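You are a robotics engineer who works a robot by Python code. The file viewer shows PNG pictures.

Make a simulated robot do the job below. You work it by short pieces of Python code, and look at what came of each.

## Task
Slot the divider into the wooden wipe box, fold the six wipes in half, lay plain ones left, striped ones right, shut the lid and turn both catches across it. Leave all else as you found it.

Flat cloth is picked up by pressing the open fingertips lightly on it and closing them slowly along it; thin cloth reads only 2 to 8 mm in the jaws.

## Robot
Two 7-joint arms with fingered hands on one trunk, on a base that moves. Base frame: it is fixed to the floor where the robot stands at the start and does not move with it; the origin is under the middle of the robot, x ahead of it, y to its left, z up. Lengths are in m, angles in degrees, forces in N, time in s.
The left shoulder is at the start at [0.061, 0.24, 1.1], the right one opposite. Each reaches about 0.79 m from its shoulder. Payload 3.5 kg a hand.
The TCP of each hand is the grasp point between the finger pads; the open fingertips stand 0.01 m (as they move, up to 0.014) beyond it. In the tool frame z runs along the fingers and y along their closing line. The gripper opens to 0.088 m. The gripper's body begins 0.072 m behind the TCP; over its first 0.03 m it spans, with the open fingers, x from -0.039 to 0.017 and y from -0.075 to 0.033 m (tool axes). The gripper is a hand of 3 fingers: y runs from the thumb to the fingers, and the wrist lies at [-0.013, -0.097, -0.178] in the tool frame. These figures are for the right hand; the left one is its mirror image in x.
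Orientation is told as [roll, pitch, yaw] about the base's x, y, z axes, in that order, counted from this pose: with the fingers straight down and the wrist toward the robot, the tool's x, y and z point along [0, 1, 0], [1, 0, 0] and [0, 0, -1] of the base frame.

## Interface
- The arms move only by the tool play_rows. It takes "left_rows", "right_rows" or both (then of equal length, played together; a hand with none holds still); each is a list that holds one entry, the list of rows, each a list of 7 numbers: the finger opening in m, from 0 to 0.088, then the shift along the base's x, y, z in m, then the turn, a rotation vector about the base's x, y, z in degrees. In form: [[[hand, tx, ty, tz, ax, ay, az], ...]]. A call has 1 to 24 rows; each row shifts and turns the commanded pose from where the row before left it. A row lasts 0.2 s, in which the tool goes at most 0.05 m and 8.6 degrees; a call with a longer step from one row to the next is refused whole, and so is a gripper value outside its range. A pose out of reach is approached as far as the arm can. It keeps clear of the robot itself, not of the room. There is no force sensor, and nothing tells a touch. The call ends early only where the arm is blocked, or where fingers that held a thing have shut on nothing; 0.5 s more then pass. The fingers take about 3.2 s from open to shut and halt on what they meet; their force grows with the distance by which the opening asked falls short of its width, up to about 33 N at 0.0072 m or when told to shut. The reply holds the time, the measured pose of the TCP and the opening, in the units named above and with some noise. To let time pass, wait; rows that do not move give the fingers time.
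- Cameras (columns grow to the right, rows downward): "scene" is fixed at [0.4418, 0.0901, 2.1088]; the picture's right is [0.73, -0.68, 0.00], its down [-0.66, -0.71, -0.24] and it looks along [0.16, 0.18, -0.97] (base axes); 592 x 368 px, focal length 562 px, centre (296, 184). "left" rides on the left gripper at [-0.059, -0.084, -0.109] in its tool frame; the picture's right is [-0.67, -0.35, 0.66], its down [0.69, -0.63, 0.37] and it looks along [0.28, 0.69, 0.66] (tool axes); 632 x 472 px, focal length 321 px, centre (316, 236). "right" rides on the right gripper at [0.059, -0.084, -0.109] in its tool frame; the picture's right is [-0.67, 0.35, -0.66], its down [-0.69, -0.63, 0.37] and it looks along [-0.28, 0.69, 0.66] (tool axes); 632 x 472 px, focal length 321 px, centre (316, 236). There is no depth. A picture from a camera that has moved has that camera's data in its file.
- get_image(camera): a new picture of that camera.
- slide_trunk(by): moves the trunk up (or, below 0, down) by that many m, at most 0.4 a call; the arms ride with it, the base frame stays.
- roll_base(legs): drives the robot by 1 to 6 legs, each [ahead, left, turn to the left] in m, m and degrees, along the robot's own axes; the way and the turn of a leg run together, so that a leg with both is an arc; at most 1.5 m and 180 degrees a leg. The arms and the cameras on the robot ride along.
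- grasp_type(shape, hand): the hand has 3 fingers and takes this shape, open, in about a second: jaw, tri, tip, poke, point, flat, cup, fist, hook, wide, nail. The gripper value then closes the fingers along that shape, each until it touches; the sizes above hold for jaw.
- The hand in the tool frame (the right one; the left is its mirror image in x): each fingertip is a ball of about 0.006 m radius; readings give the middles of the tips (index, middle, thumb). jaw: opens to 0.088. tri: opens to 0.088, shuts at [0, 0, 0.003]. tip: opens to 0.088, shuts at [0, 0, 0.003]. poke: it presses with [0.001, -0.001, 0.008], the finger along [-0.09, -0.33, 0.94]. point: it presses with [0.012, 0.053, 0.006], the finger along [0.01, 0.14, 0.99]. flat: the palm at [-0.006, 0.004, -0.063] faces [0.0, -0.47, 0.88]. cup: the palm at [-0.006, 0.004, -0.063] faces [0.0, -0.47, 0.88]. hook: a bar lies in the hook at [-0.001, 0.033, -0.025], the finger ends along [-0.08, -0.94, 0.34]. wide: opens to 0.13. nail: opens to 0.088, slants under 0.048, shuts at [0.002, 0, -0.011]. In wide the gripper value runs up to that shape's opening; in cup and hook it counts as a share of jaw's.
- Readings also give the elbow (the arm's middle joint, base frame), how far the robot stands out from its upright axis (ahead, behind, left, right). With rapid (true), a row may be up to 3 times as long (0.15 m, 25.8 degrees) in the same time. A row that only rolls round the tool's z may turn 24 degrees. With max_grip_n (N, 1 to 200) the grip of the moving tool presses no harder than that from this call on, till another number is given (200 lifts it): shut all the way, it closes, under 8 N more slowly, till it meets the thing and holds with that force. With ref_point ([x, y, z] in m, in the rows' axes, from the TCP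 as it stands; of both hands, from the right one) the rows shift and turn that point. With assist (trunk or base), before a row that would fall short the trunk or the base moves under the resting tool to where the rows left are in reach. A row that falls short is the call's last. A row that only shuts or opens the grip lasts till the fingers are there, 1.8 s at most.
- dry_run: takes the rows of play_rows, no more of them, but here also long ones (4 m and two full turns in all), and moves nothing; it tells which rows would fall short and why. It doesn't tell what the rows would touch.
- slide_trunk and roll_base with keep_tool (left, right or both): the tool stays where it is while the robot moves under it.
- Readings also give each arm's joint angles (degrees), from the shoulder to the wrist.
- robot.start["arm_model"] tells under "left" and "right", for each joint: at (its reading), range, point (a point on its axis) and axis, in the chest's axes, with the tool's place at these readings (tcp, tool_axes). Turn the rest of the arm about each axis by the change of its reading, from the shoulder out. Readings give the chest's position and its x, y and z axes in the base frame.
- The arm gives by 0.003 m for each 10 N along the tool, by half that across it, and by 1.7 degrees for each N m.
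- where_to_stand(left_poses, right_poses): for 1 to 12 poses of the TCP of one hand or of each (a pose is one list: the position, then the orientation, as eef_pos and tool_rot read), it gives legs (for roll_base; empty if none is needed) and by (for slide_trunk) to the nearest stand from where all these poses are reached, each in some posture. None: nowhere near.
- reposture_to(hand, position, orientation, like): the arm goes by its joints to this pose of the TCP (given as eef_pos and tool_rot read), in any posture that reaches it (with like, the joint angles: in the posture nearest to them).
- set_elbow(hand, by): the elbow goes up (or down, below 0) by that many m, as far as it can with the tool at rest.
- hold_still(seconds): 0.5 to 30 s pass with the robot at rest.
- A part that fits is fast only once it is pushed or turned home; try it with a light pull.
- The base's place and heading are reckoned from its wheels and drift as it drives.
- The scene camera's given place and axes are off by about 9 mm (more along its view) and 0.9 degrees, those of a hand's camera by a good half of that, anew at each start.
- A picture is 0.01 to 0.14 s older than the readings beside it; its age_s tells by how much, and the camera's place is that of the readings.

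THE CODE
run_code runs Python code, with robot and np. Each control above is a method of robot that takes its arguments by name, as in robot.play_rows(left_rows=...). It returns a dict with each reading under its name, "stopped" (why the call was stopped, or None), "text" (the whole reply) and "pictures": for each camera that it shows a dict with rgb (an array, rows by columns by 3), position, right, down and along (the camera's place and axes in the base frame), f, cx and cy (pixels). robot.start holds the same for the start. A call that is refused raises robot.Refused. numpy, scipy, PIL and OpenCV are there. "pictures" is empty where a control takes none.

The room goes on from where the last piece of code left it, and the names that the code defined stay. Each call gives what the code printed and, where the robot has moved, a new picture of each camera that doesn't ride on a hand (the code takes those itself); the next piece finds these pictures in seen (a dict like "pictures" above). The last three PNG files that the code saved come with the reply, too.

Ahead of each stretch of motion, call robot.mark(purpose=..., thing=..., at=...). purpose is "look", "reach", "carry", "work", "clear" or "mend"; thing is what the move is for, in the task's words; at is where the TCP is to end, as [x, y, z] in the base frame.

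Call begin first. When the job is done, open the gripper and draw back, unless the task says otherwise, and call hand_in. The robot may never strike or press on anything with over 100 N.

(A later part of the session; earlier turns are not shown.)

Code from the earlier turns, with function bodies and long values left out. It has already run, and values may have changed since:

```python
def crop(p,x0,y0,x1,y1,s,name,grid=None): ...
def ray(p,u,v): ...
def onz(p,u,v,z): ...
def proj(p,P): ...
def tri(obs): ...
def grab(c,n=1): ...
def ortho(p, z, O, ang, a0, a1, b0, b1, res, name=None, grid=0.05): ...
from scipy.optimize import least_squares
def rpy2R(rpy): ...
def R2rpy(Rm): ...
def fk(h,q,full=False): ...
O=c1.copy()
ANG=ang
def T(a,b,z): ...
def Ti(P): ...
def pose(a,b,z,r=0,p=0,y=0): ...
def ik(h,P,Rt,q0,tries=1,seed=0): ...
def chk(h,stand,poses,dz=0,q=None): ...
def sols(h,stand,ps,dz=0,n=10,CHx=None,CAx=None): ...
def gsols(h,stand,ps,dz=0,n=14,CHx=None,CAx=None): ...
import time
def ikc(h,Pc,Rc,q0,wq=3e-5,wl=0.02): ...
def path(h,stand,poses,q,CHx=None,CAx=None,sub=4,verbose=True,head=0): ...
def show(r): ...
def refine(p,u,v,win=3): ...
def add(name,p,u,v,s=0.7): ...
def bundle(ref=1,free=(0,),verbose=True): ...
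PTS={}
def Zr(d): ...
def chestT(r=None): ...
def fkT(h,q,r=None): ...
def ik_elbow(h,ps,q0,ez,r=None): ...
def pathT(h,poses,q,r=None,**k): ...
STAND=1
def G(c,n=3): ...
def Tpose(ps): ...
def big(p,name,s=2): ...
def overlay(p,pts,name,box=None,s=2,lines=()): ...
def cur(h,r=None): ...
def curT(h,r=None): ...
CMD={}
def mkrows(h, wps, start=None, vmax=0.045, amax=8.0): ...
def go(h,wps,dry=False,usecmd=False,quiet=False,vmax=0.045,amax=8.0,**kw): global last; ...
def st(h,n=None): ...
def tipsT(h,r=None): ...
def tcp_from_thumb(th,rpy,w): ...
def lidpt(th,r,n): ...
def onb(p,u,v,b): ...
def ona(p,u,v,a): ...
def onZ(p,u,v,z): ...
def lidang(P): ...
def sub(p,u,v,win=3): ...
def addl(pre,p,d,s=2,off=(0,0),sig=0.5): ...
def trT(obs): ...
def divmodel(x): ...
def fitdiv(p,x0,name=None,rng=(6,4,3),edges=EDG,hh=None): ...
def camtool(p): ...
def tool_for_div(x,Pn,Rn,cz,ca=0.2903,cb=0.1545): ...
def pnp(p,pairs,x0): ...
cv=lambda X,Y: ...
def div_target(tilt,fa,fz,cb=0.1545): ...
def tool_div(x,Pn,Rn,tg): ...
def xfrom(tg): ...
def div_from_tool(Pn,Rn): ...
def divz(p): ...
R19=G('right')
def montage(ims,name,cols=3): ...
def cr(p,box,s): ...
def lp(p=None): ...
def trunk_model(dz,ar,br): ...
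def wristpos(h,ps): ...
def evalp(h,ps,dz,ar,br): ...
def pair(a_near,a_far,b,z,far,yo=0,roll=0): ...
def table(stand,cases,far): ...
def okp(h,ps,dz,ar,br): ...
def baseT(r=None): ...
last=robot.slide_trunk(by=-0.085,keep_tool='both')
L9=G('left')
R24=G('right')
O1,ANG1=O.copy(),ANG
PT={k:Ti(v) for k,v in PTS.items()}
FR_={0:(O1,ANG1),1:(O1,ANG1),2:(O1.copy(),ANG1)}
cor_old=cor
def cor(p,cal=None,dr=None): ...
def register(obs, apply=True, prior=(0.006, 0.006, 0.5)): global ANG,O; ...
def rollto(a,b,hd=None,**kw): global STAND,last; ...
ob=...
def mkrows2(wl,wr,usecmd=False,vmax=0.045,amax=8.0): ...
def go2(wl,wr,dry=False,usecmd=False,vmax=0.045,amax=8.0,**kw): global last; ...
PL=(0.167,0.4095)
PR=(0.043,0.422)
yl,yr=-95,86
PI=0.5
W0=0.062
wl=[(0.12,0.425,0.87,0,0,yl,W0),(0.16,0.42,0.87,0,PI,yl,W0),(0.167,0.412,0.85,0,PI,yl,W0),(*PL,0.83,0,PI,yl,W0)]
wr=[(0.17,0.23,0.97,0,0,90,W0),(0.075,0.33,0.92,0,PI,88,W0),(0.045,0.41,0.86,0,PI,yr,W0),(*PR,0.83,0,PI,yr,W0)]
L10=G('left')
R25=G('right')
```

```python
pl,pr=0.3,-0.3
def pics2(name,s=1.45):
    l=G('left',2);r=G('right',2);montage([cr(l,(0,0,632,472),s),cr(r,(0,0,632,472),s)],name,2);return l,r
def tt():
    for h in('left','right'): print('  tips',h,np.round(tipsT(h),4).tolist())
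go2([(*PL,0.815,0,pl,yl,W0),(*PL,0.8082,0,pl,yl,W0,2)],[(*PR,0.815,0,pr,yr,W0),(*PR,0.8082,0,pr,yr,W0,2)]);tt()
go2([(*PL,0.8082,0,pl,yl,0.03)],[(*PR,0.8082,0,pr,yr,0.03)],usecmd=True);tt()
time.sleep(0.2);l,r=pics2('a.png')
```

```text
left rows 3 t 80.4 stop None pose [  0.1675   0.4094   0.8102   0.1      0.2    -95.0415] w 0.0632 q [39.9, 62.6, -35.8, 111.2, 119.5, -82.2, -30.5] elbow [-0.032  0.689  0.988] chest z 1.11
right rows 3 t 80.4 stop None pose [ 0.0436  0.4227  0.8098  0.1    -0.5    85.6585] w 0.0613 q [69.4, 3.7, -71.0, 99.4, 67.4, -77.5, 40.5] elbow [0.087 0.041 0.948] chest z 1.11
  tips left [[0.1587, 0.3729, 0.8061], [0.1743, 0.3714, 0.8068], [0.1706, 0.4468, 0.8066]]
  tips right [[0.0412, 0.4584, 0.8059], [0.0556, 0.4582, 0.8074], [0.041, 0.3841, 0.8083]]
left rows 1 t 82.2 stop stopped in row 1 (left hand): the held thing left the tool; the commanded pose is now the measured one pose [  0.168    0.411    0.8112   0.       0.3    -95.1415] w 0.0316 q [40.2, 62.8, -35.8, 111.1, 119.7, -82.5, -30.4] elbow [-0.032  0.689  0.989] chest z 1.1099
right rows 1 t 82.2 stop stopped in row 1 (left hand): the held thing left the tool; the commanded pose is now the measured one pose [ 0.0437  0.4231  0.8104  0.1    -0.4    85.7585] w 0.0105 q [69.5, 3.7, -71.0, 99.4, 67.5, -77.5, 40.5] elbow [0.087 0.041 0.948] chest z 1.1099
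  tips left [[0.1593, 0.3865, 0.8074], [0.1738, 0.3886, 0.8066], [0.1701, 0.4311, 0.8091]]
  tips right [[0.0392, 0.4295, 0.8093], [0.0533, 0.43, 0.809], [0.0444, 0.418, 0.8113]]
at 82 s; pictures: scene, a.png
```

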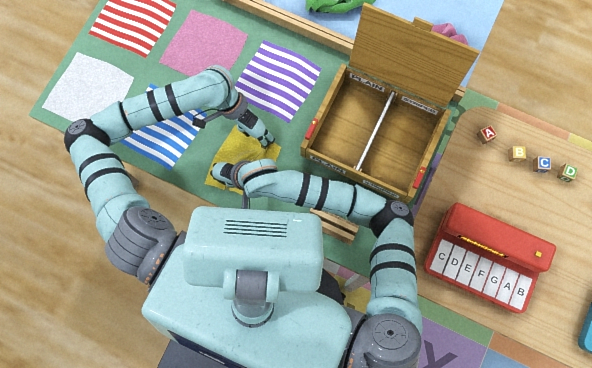

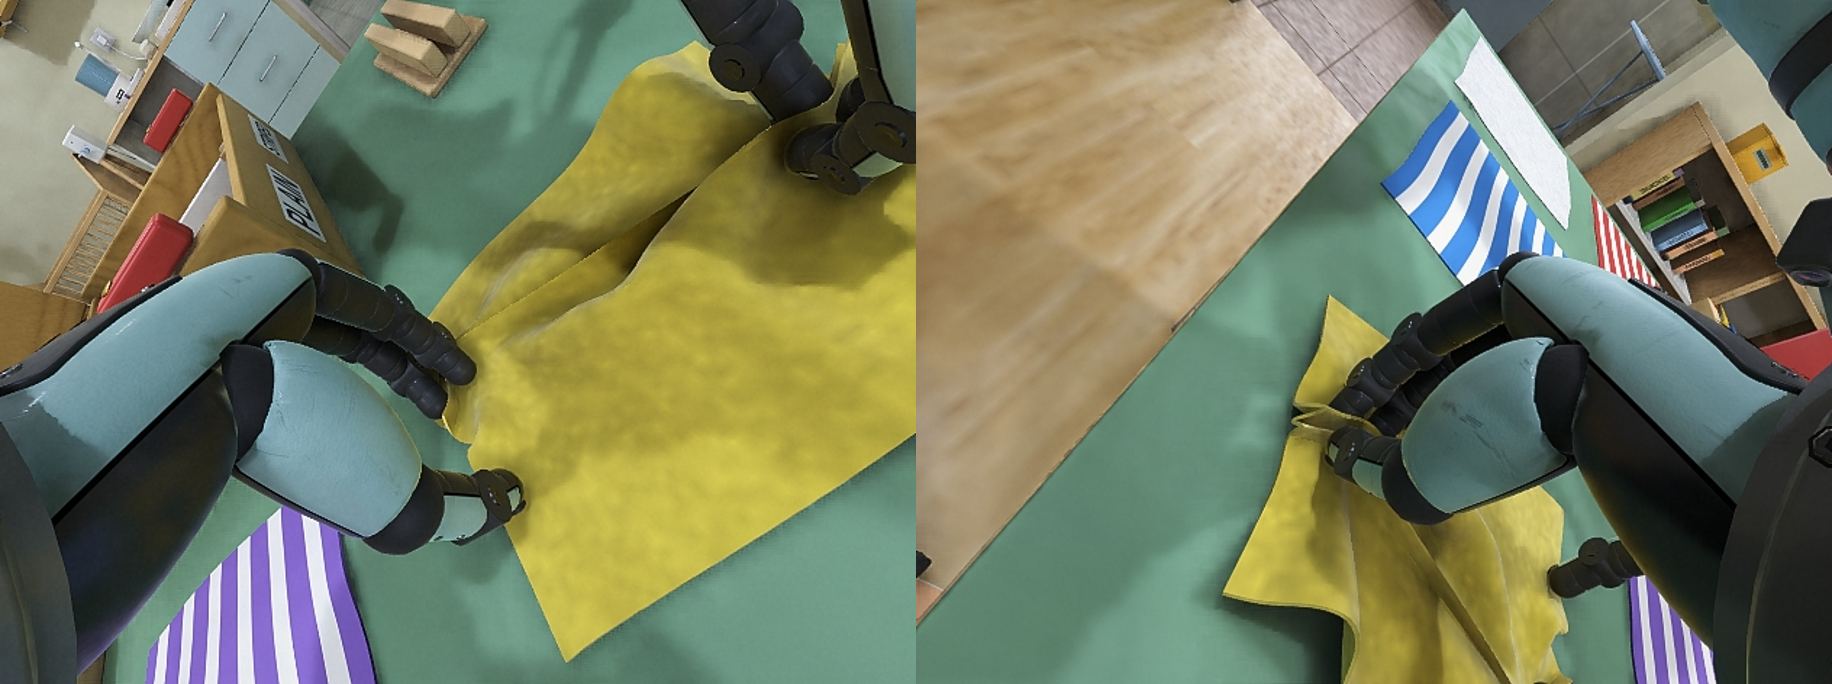

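```python
l=G('left',3);r=G('right',3)
montage([cr(l,(250,200,410,400),5),cr(r,(220,210,380,410),5)],'a.png',2)
crop(l,470,0,632,160,6,'b.png')
print(robot.dry_run(left_rows=[[[0.03,0,0,0,0,0,0]]],right_rows=[[[0.03,0,0,0,0,0,0]]])['text'])
```

```text
every row is in reach
left fingertips at the last pose, as now bent (base frame): [[0.655, 0.441, 0.806], [0.668, 0.448, 0.806], [0.647, 0.489, 0.808]]
right fingertips at the last pose, as now bent (base frame): [[0.527, 0.438, 0.807], [0.54, 0.443, 0.808], [0.536, 0.429, 0.809]]
at 82 s; pictures: scene, a.png, b.png
```

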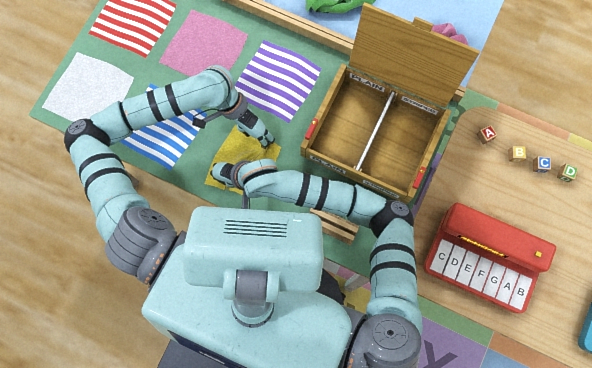

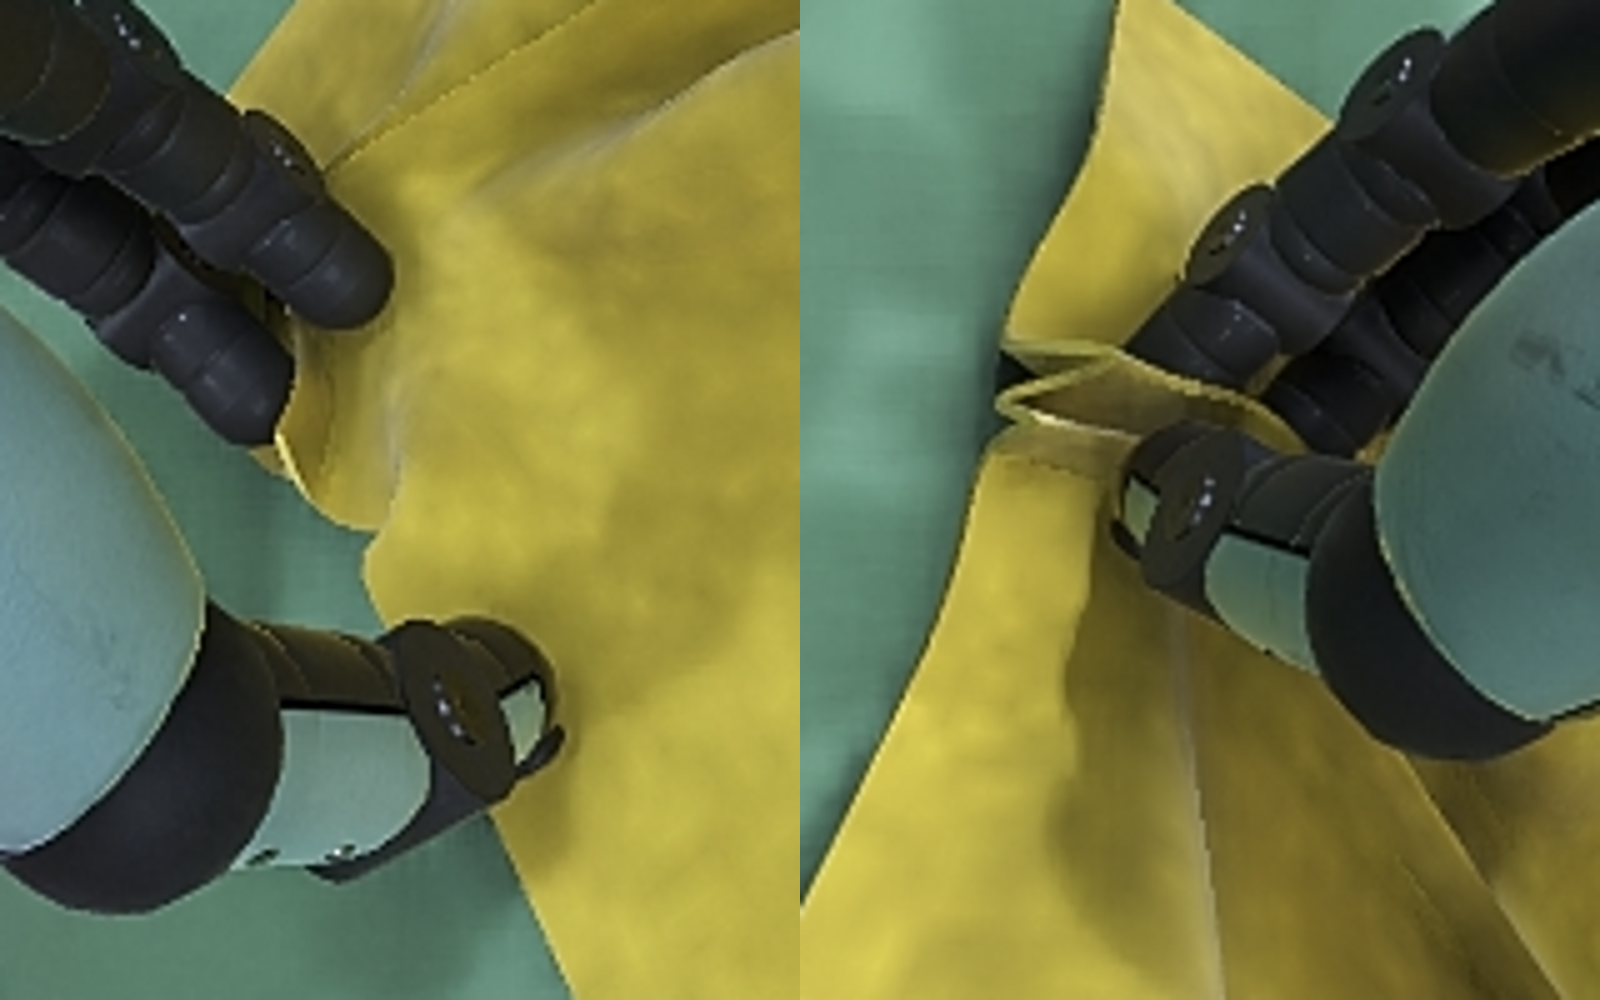

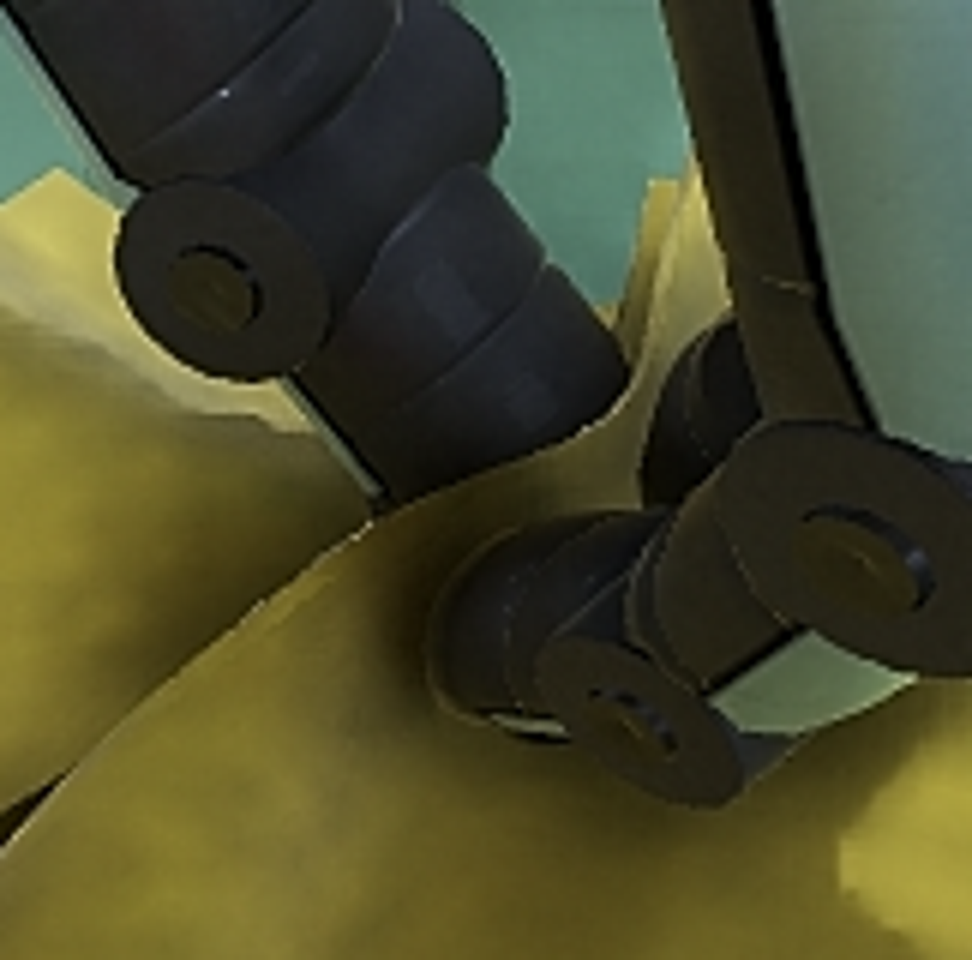

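```python
go2([(0.1665,0.411,0.809,0,pl,yl,0.0)],[(0.0437,0.423,0.8104,0,pr,yr,0.0)],max_grip_n=12);tt()
time.sleep(0.2);l=G('left',2);r=G('right',2)
montage([cr(l,(250,200,410,400),5),cr(r,(220,210,380,410),5)],'a.png',2)
```

```text
left rows 1 t 83.1 stop None pose [  0.1669   0.4098   0.8105   0.       0.1    -95.1415] w 0.0329 q [39.9, 62.7, -35.7, 111.2, 119.7, -82.2, -30.7] elbow [-0.033  0.69   0.988] chest z 1.11
right rows 1 t 83.1 stop None pose [ 0.0436  0.4228  0.8114  0.1    -0.5    85.6585] w 0.0038 q [69.6, 3.6, -70.9, 99.4, 67.6, -77.6, 40.5] elbow [0.087 0.041 0.948] chest z 1.11
  tips left [[0.1591, 0.3864, 0.8067], [0.1733, 0.3868, 0.8072], [0.1687, 0.4317, 0.8084]]
  tips right [[0.0381, 0.4272, 0.8086], [0.0531, 0.426, 0.81], [0.0439, 0.4168, 0.8091]]
at 84 s; pictures: scene, a.png
```

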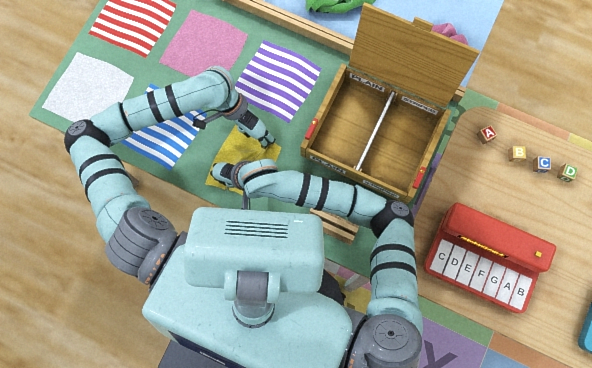

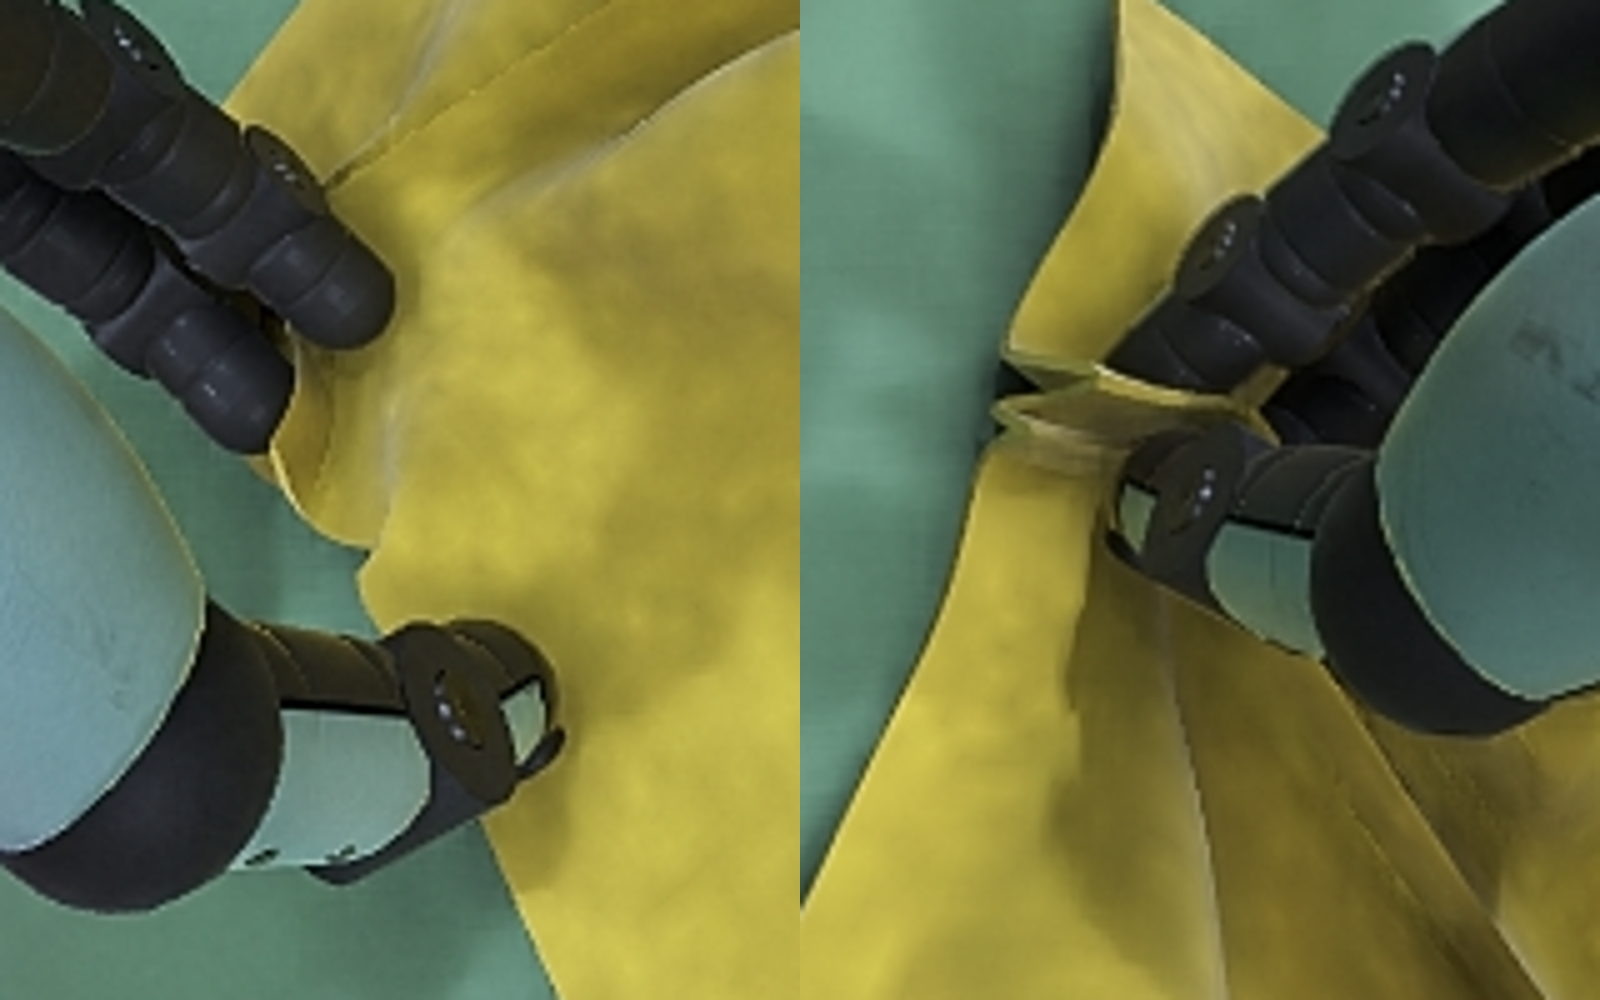

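```python
go('left',[(0.1665,0.411,0.8103,0,pl,yl,0.0,1),(0.1665,0.411,0.8103,0,pl,yl,0.0,1)],usecmd=True,max_grip_n=20);time.sleep(0.8)
print(robot.dry_run(left_rows=[[[0.0,0,0,0,0,0,0]]])['text'])
l=G('left',2);r=G('right',2)
montage([cr(l,(250,200,410,400),5),cr(r,(310,330,470,472),5).repeat(1,0) if False else cr(r,(320,272,480,472),5)],'a.png',2)
```

```text
left rows 2 t 84.6 stop None pose [  0.1672   0.4095   0.811    0.1      0.2    -95.0415] w 0.0311 q [40.0, 62.8, -35.7, 111.4, 119.6, -82.2, -30.4] elbow [-0.033  0.69   0.989] chest z 1.1098
every row is in reach
left fingertips at the last pose, as now bent (base frame): [[0.653, 0.446, 0.806], [0.667, 0.449, 0.805], [0.645, 0.488, 0.807]]
at 85 s; pictures: scene, a.png
```

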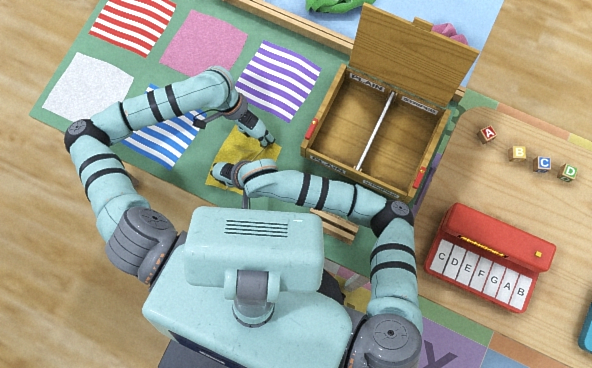

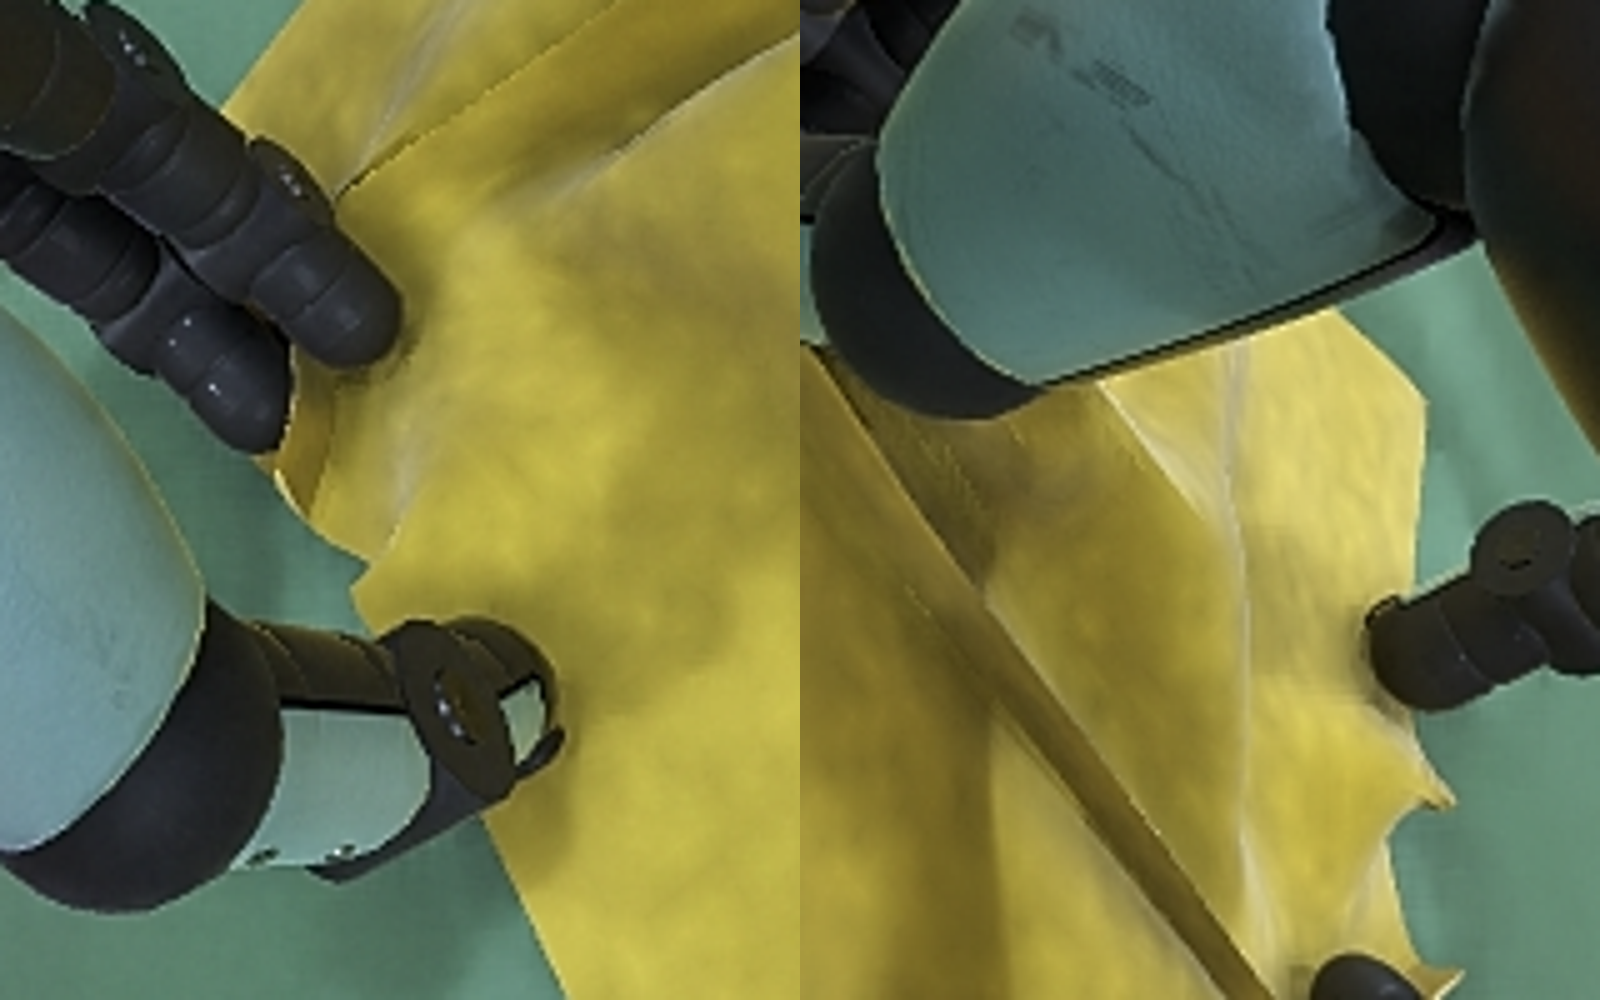

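```python
go('left',[(0.1665,0.411,0.8112,0,pl,yl,0.0,1),(0.1665,0.411,0.8112,0,pl,yl,0.0,1)],usecmd=True,max_grip_n=200);time.sleep(0.8)
print(robot.dry_run(left_rows=[[[0.0,0,0,0,0,0,0]]])['text']);tt()
l=G('left',2);r=G('right',2)
montage([cr(l,(250,200,410,400),5),cr(r,(320,272,480,472),5)],'a.png',2)
```

```text
left rows 2 t 85.2 stop None pose [  0.167    0.4094   0.8109   0.1      0.2    -95.0415] w 0.0311 q [40.0, 62.8, -35.8, 111.4, 119.5, -82.2, -30.4] elbow [-0.033  0.69   0.989] chest z 1.1099
every row is in reach
left fingertips at the last pose, as now bent (base frame): [[0.653, 0.446, 0.807], [0.667, 0.449, 0.806], [0.645, 0.488, 0.808]]
  tips left [[0.1605, 0.3888, 0.8074], [0.1744, 0.3874, 0.8067], [0.1689, 0.4313, 0.8089]]
  tips right [[0.0377, 0.426, 0.8089], [0.0525, 0.4251, 0.8101], [0.0439, 0.416, 0.8112]]
at 85 s; pictures: scene, a.png
```

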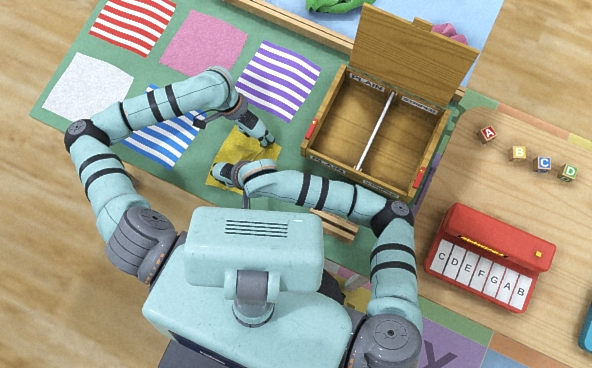

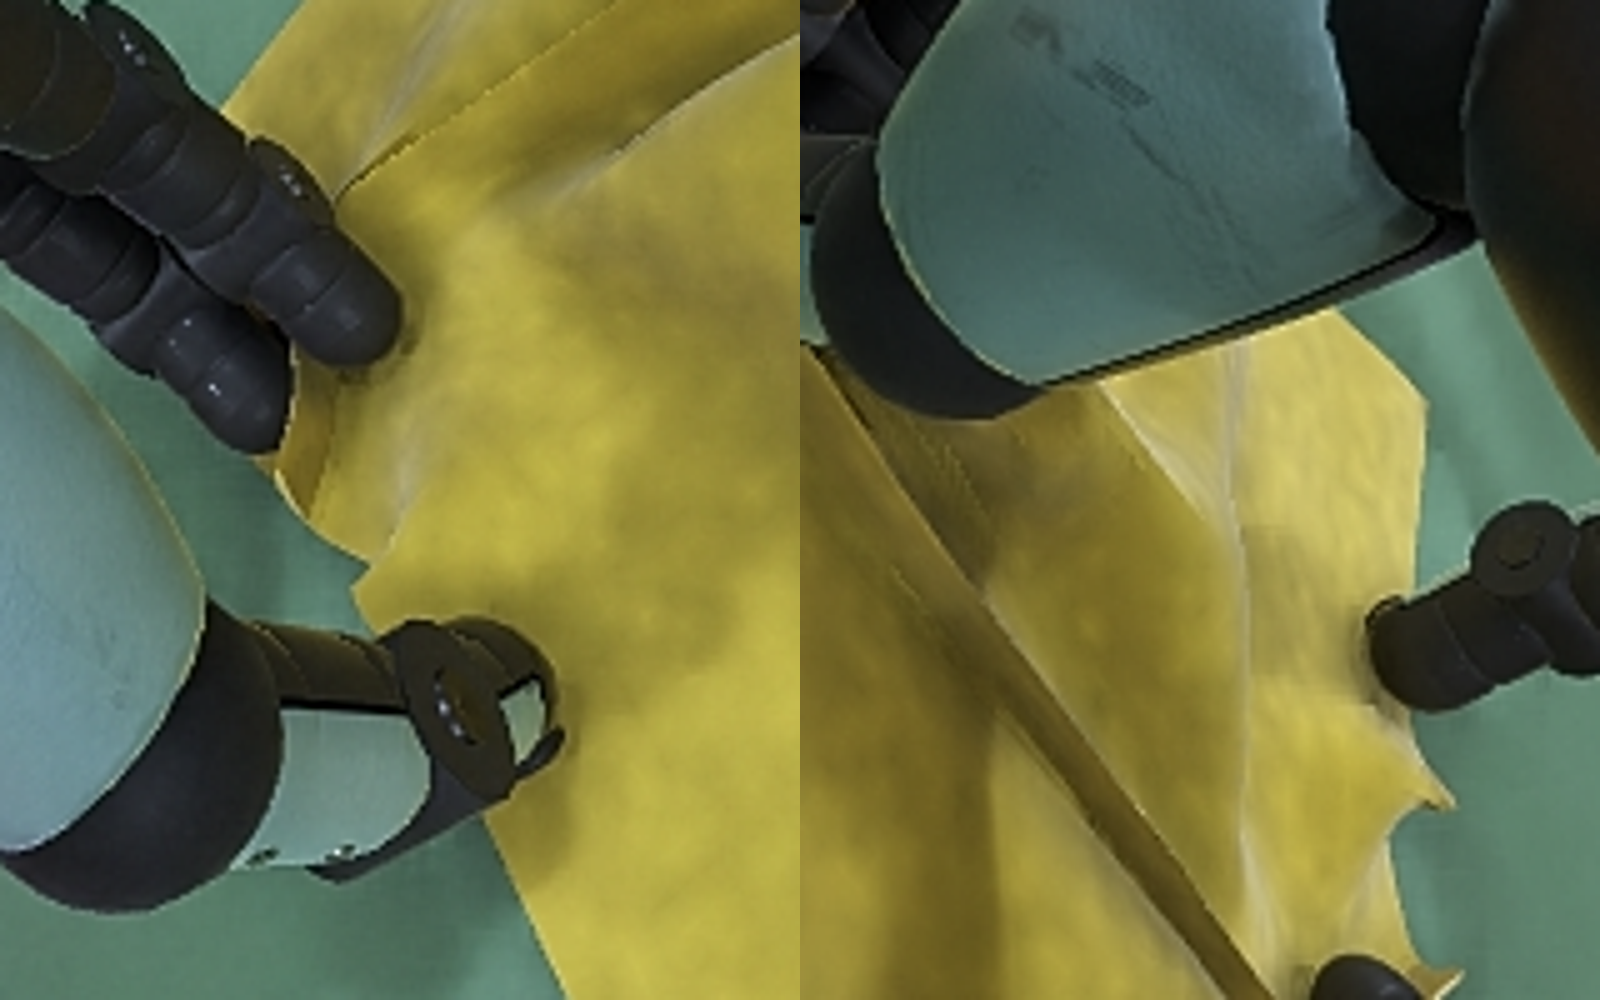

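```python
a=ortho(cor(l),0.8018,O,ANG,-0.02,0.22,0.28,0.56,0.0003,None,0.02)
b=ortho(cor(r),0.8018,O,ANG,-0.02,0.22,0.28,0.56,0.0003,None,0.02)
montage([a,b],'a.png',2)
Sx=G('scene',3);ortho(cor(Sx),0.8018,O,ANG,-0.02,0.22,0.28,0.56,0.0003,'b.png',0.02)
```

```text
at 85 s; pictures: a.png, b.png
```

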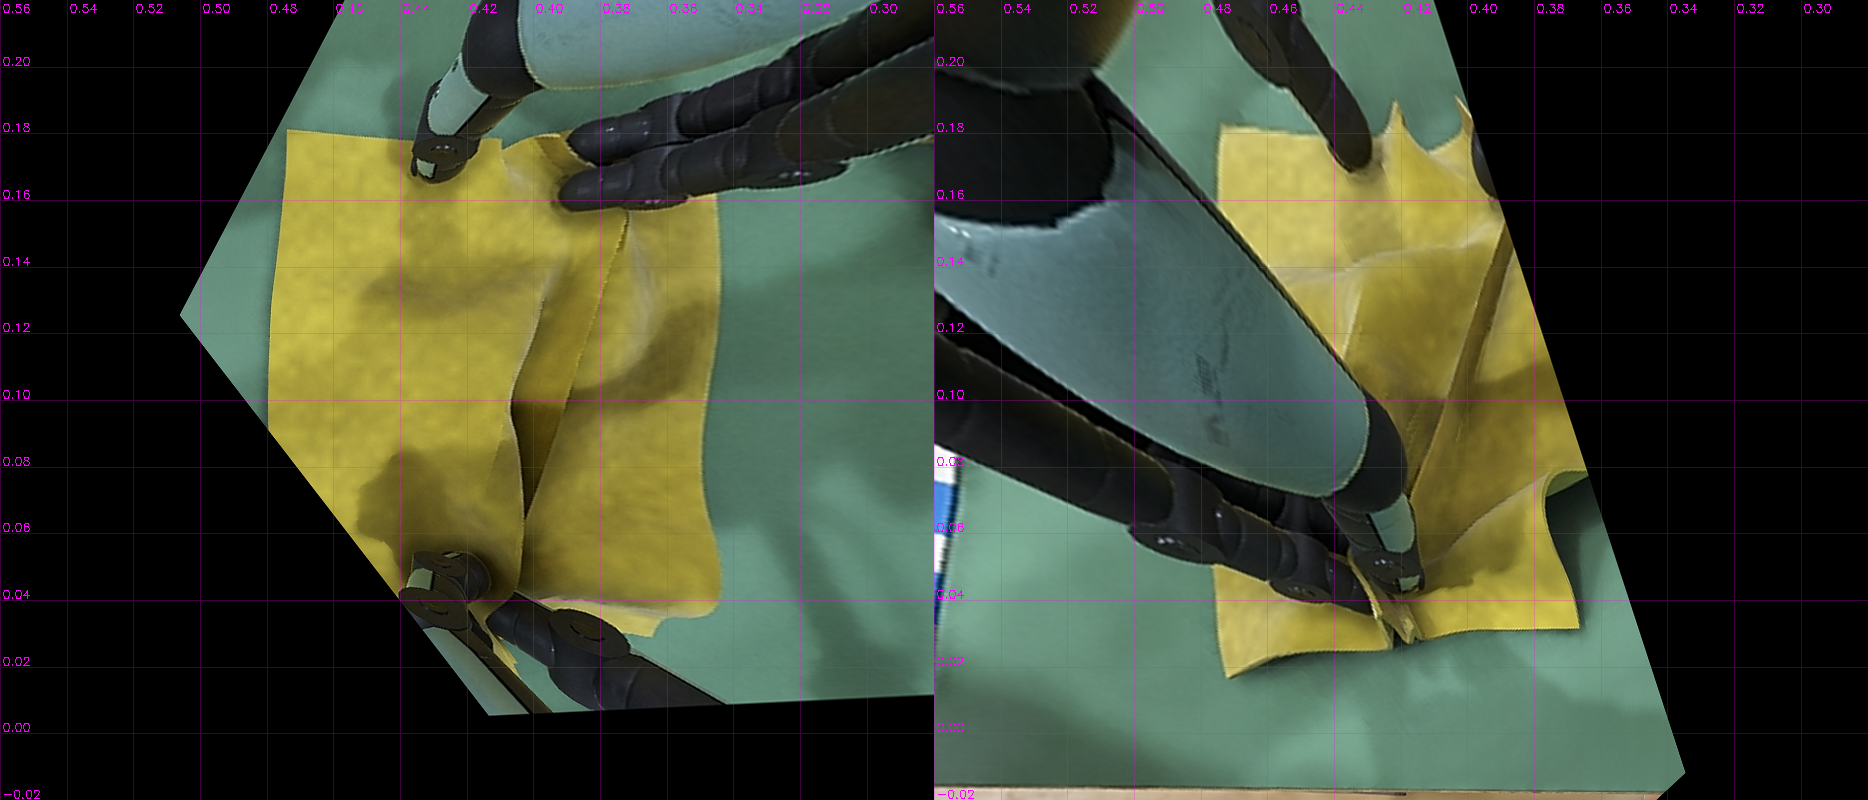

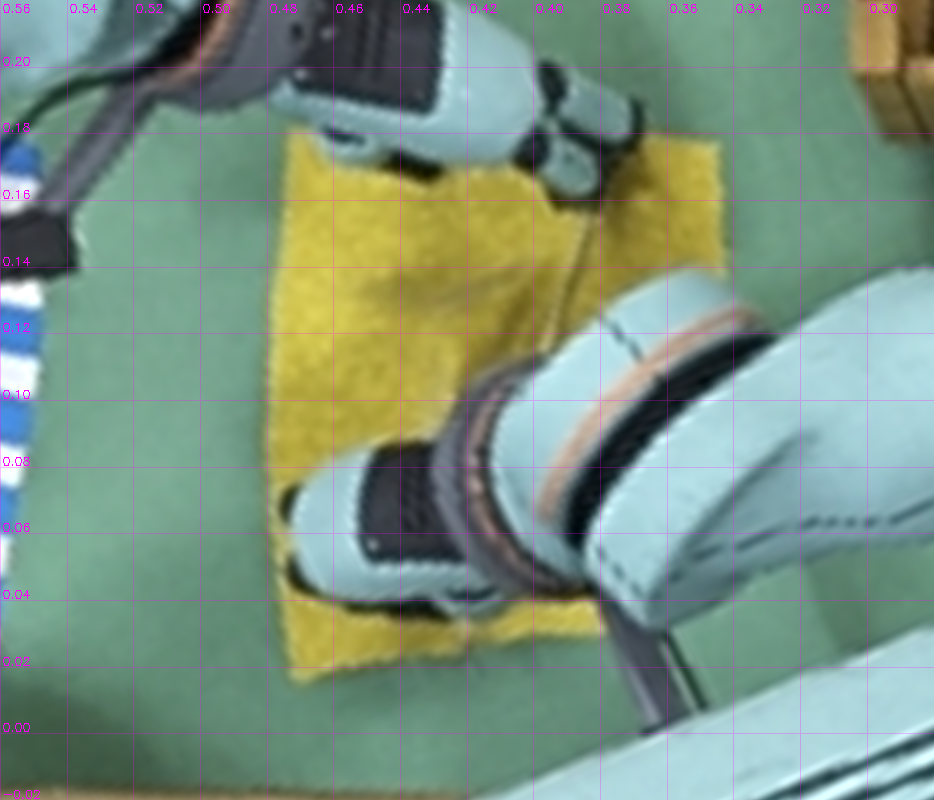

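```python
go('left',[(0.165,0.4105,0.8108,0,pl,yl,0.037,1),(0.164,0.4105,0.8095,0,pl,yl,0.037,1),(0.164,0.4105,0.8095,0,pl,yl,0.0,1)],usecmd=True);time.sleep(0.5)
tt()
l=G('left',2);r=G('right',2)
montage([cr(l,(250,200,410,400),5),cr(r,(320,272,480,472),5)],'a.png',2)
```

```text
left rows 3 t 88.2 stop None pose [  0.1641   0.4095   0.8095   0.       0.4    -95.0415] w 0.0059 q [39.7, 62.9, -35.9, 111.9, 119.1, -82.0, -30.1] elbow [-0.034  0.69   0.988] chest z 1.1098
  tips left [[0.1574, 0.3976, 0.8076], [0.1719, 0.399, 0.808], [0.1632, 0.409, 0.8082]]
  tips right [[0.0378, 0.426, 0.8089], [0.0526, 0.4251, 0.8101], [0.044, 0.416, 0.8112]]
at 88 s; pictures: scene, a.png
```

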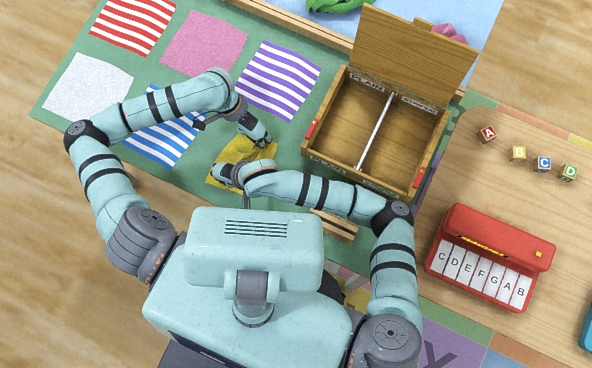

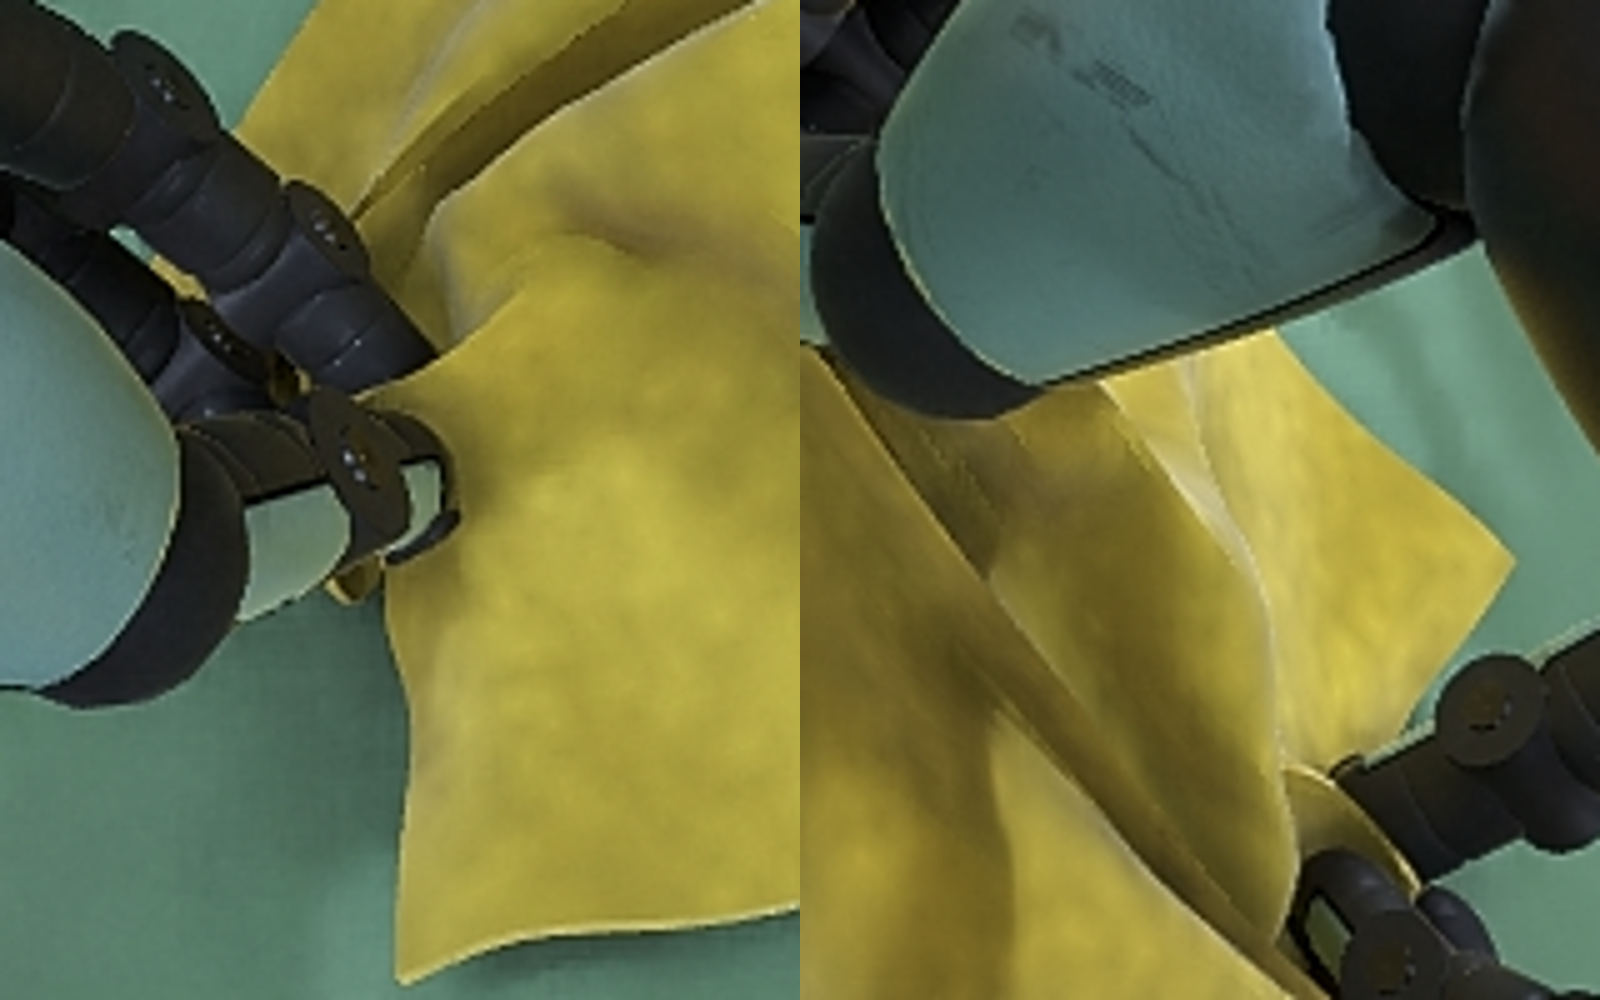

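```python
robot.mark(purpose='work',thing='fold the yellow wipe',at=list(T(0.17,0.41,0.91)))
go2([(0.166,0.411,0.83,0,0,-94,0.0,2),(0.172,0.412,0.90,0,0,-91,0.0,4)],[(0.0435,0.421,0.83,0,0,87,0.0,2),(0.045,0.412,0.90,0,0,89,0.0,4)])
time.sleep(0.6);l,r=pics2('a.png');tt()
```

```text
left rows 6 t 90.0 stop None pose [  0.1718   0.412    0.8988   0.      -0.1    -91.0415] w 0.0046 q [48.1, 70.7, -32.8, 116.6, 129.0, -84.1, -19.8] elbow [-0.023  0.704  1.042] chest z 1.1098
right rows 6 t 90.0 stop None pose [ 0.0452  0.4113  0.8968 -0.2     0.3    89.2585] w 0.0008 q [80.5, 6.8, -64.1, 105.6, 82.7, -85.4, 44.5] elbow [0.117 0.043 1.005] chest z 1.1098
  tips left [[0.1634, 0.4, 0.8958], [0.1817, 0.4048, 0.8984], [0.171, 0.4093, 0.8985]]
  tips right [[0.0394, 0.4141, 0.8936], [0.0543, 0.4141, 0.8948], [0.0463, 0.4045, 0.896]]
at 91 s; pictures: scene, a.png
```

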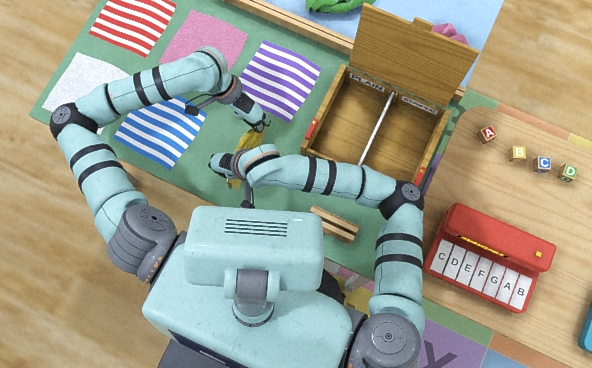

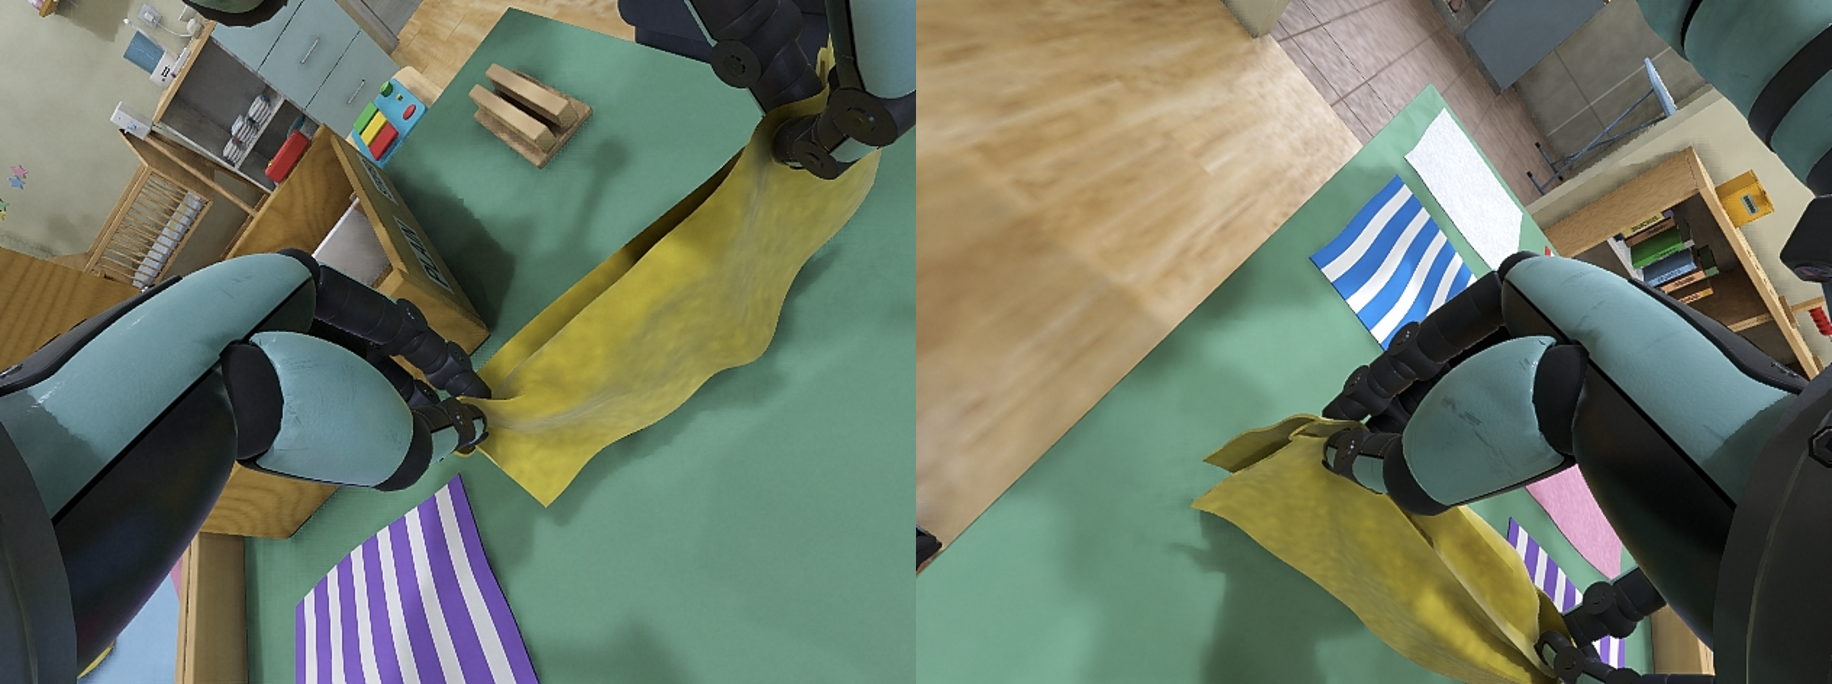

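```python
print('far corner',[onb(l,547/1.45,506/1.45,b) for b in (0.41,0.42,0.43)])
print('near corners',[onb(r,(1193-916)/1.45,506/1.45,b) for b in (0.39,0.40,0.41)],[onb(r,(1204-916)/1.45,462/1.45,b) for b in (0.41,0.42)])
print('near corner L layer',trT([(l,880/1.45,150/1.45),(r,(1204-916)/1.45,462/1.45)]))
def laypath(side,aL,aR,floor=0.811,hang=0.056,w=0.0):
    s=1 if side=='L' else -1; c=0.2185 if side=='L' else 0.0905
    pts=[(c+s*0.036,floor+hang+0.035),(c+s*0.034,floor+hang+0.006),(c+s*0.018,floor+hang-0.008),(c-s*0.002,floor+0.033),(c-s*0.017,floor+0.02)]
    return [(aL,b,z,0,0,-90.4,w,2) for b,z in pts],[(aR,b,z,0,0,89.6,w,2) for b,z in pts]
aL,aR=0.355,0.228
cl=[(0.20,0.40,0.945,0,0,-90.4,0.0),(0.28,0.33,0.975,0,0,-90.4,0.0),(0.345,0.265,0.965,0,0,-90.4,0.0)]
crr=[(a-0.127,b,z,0,0,89.6,w) for a,b,z,_,_,_,w in cl]
ll,lr=laypath('L',aL,aR);print(np.round(ll,3))
go2(cl+ll,crr+lr,dry=True)
```

```text
far corner [array([0.1957, 0.41  , 0.8165]), array([0.1864, 0.42  , 0.8384]), array([0.177 , 0.43  , 0.8604])]
near corners [array([0.0357, 0.39  , 0.8214]), array([0.0439, 0.4   , 0.7906]), array([0.0522, 0.41  , 0.7597])] [array([0.0312, 0.41  , 0.8121]), array([0.0369, 0.42  , 0.7877])]
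near corner L layer (array([0.0221, 0.3997, 0.8417]), array([8.3, 5.3]))
[[  0.355   0.254   0.902   0.      0.    -90.4     0.      2.   ]
 [  0.355   0.252   0.873   0.      0.    -90.4     0.      2.   ]
 [  0.355   0.236   0.859   0.      0.    -90.4     0.      2.   ]
 [  0.355   0.216   0.844   0.      0.    -90.4     0.      2.   ]
 [  0.355   0.202   0.831   0.      0.    -90.4     0.      2.   ]]
18 ['every row is in reach']
at 91 s; pictures: scene
```

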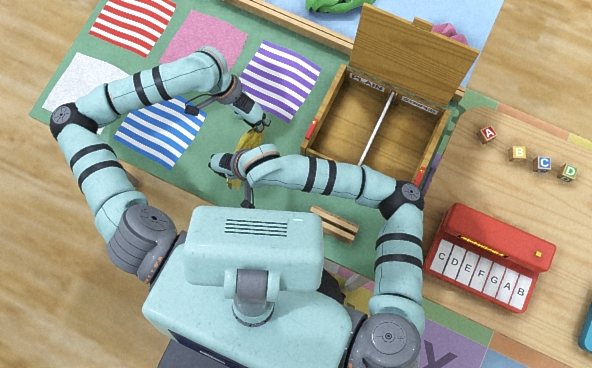

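```python
def intool(p,u,v,x):
    P,Rt=camtool(p);o,d=ray(cor(p),u,v);o=Rt.T@(Ti(o)-P);d=Rt.T@(Zr(-ANG)@d)
    return np.round(o+d*(x-o[0])/d[0],4)
big(r,'r.png')
f=lambda X,Y:((X-916)/1.45,Y/1.45)
print('DIP',intool(r,*f(1357,378),0.0125),'PIP',intool(r,*f(1405,335),0.0135),'MCP',intool(r,*f(1519,262),0.009))
print('thumb IP',intool(r,*f(1350,450),0.009),'thumb MCP outer',intool(r,*f(1440,514),0.0),'thenar',intool(r,*f(1500,495),0.0),intool(r,*f(1570,465),0.0))
print('open 0.028: DIP',intool(R19,315,238,0.0125),'PIP',intool(R19,346,214,0.0135),'thumb IP',intool(R19,285,335,0.009),'MCP outer',intool(R19,350,374,0))
```

```text
DIP [ 0.0125  0.0079 -0.011 ] PIP [ 0.0135  0.0173 -0.0293] MCP [ 0.009   0.0345 -0.0635]
thumb IP [ 0.009  -0.0205 -0.0206] thumb MCP outer [ 0.     -0.0374 -0.0494] thenar [ 0.     -0.0355 -0.0633] [ 0.     -0.032  -0.0768]
open 0.028: DIP [ 0.0125  0.0234 -0.011 ] PIP [ 0.0135  0.0281 -0.031 ] thumb IP [ 0.009  -0.0317 -0.02  ] MCP outer [ 0.     -0.0436 -0.0478]
at 91 s; pictures: r.png
```

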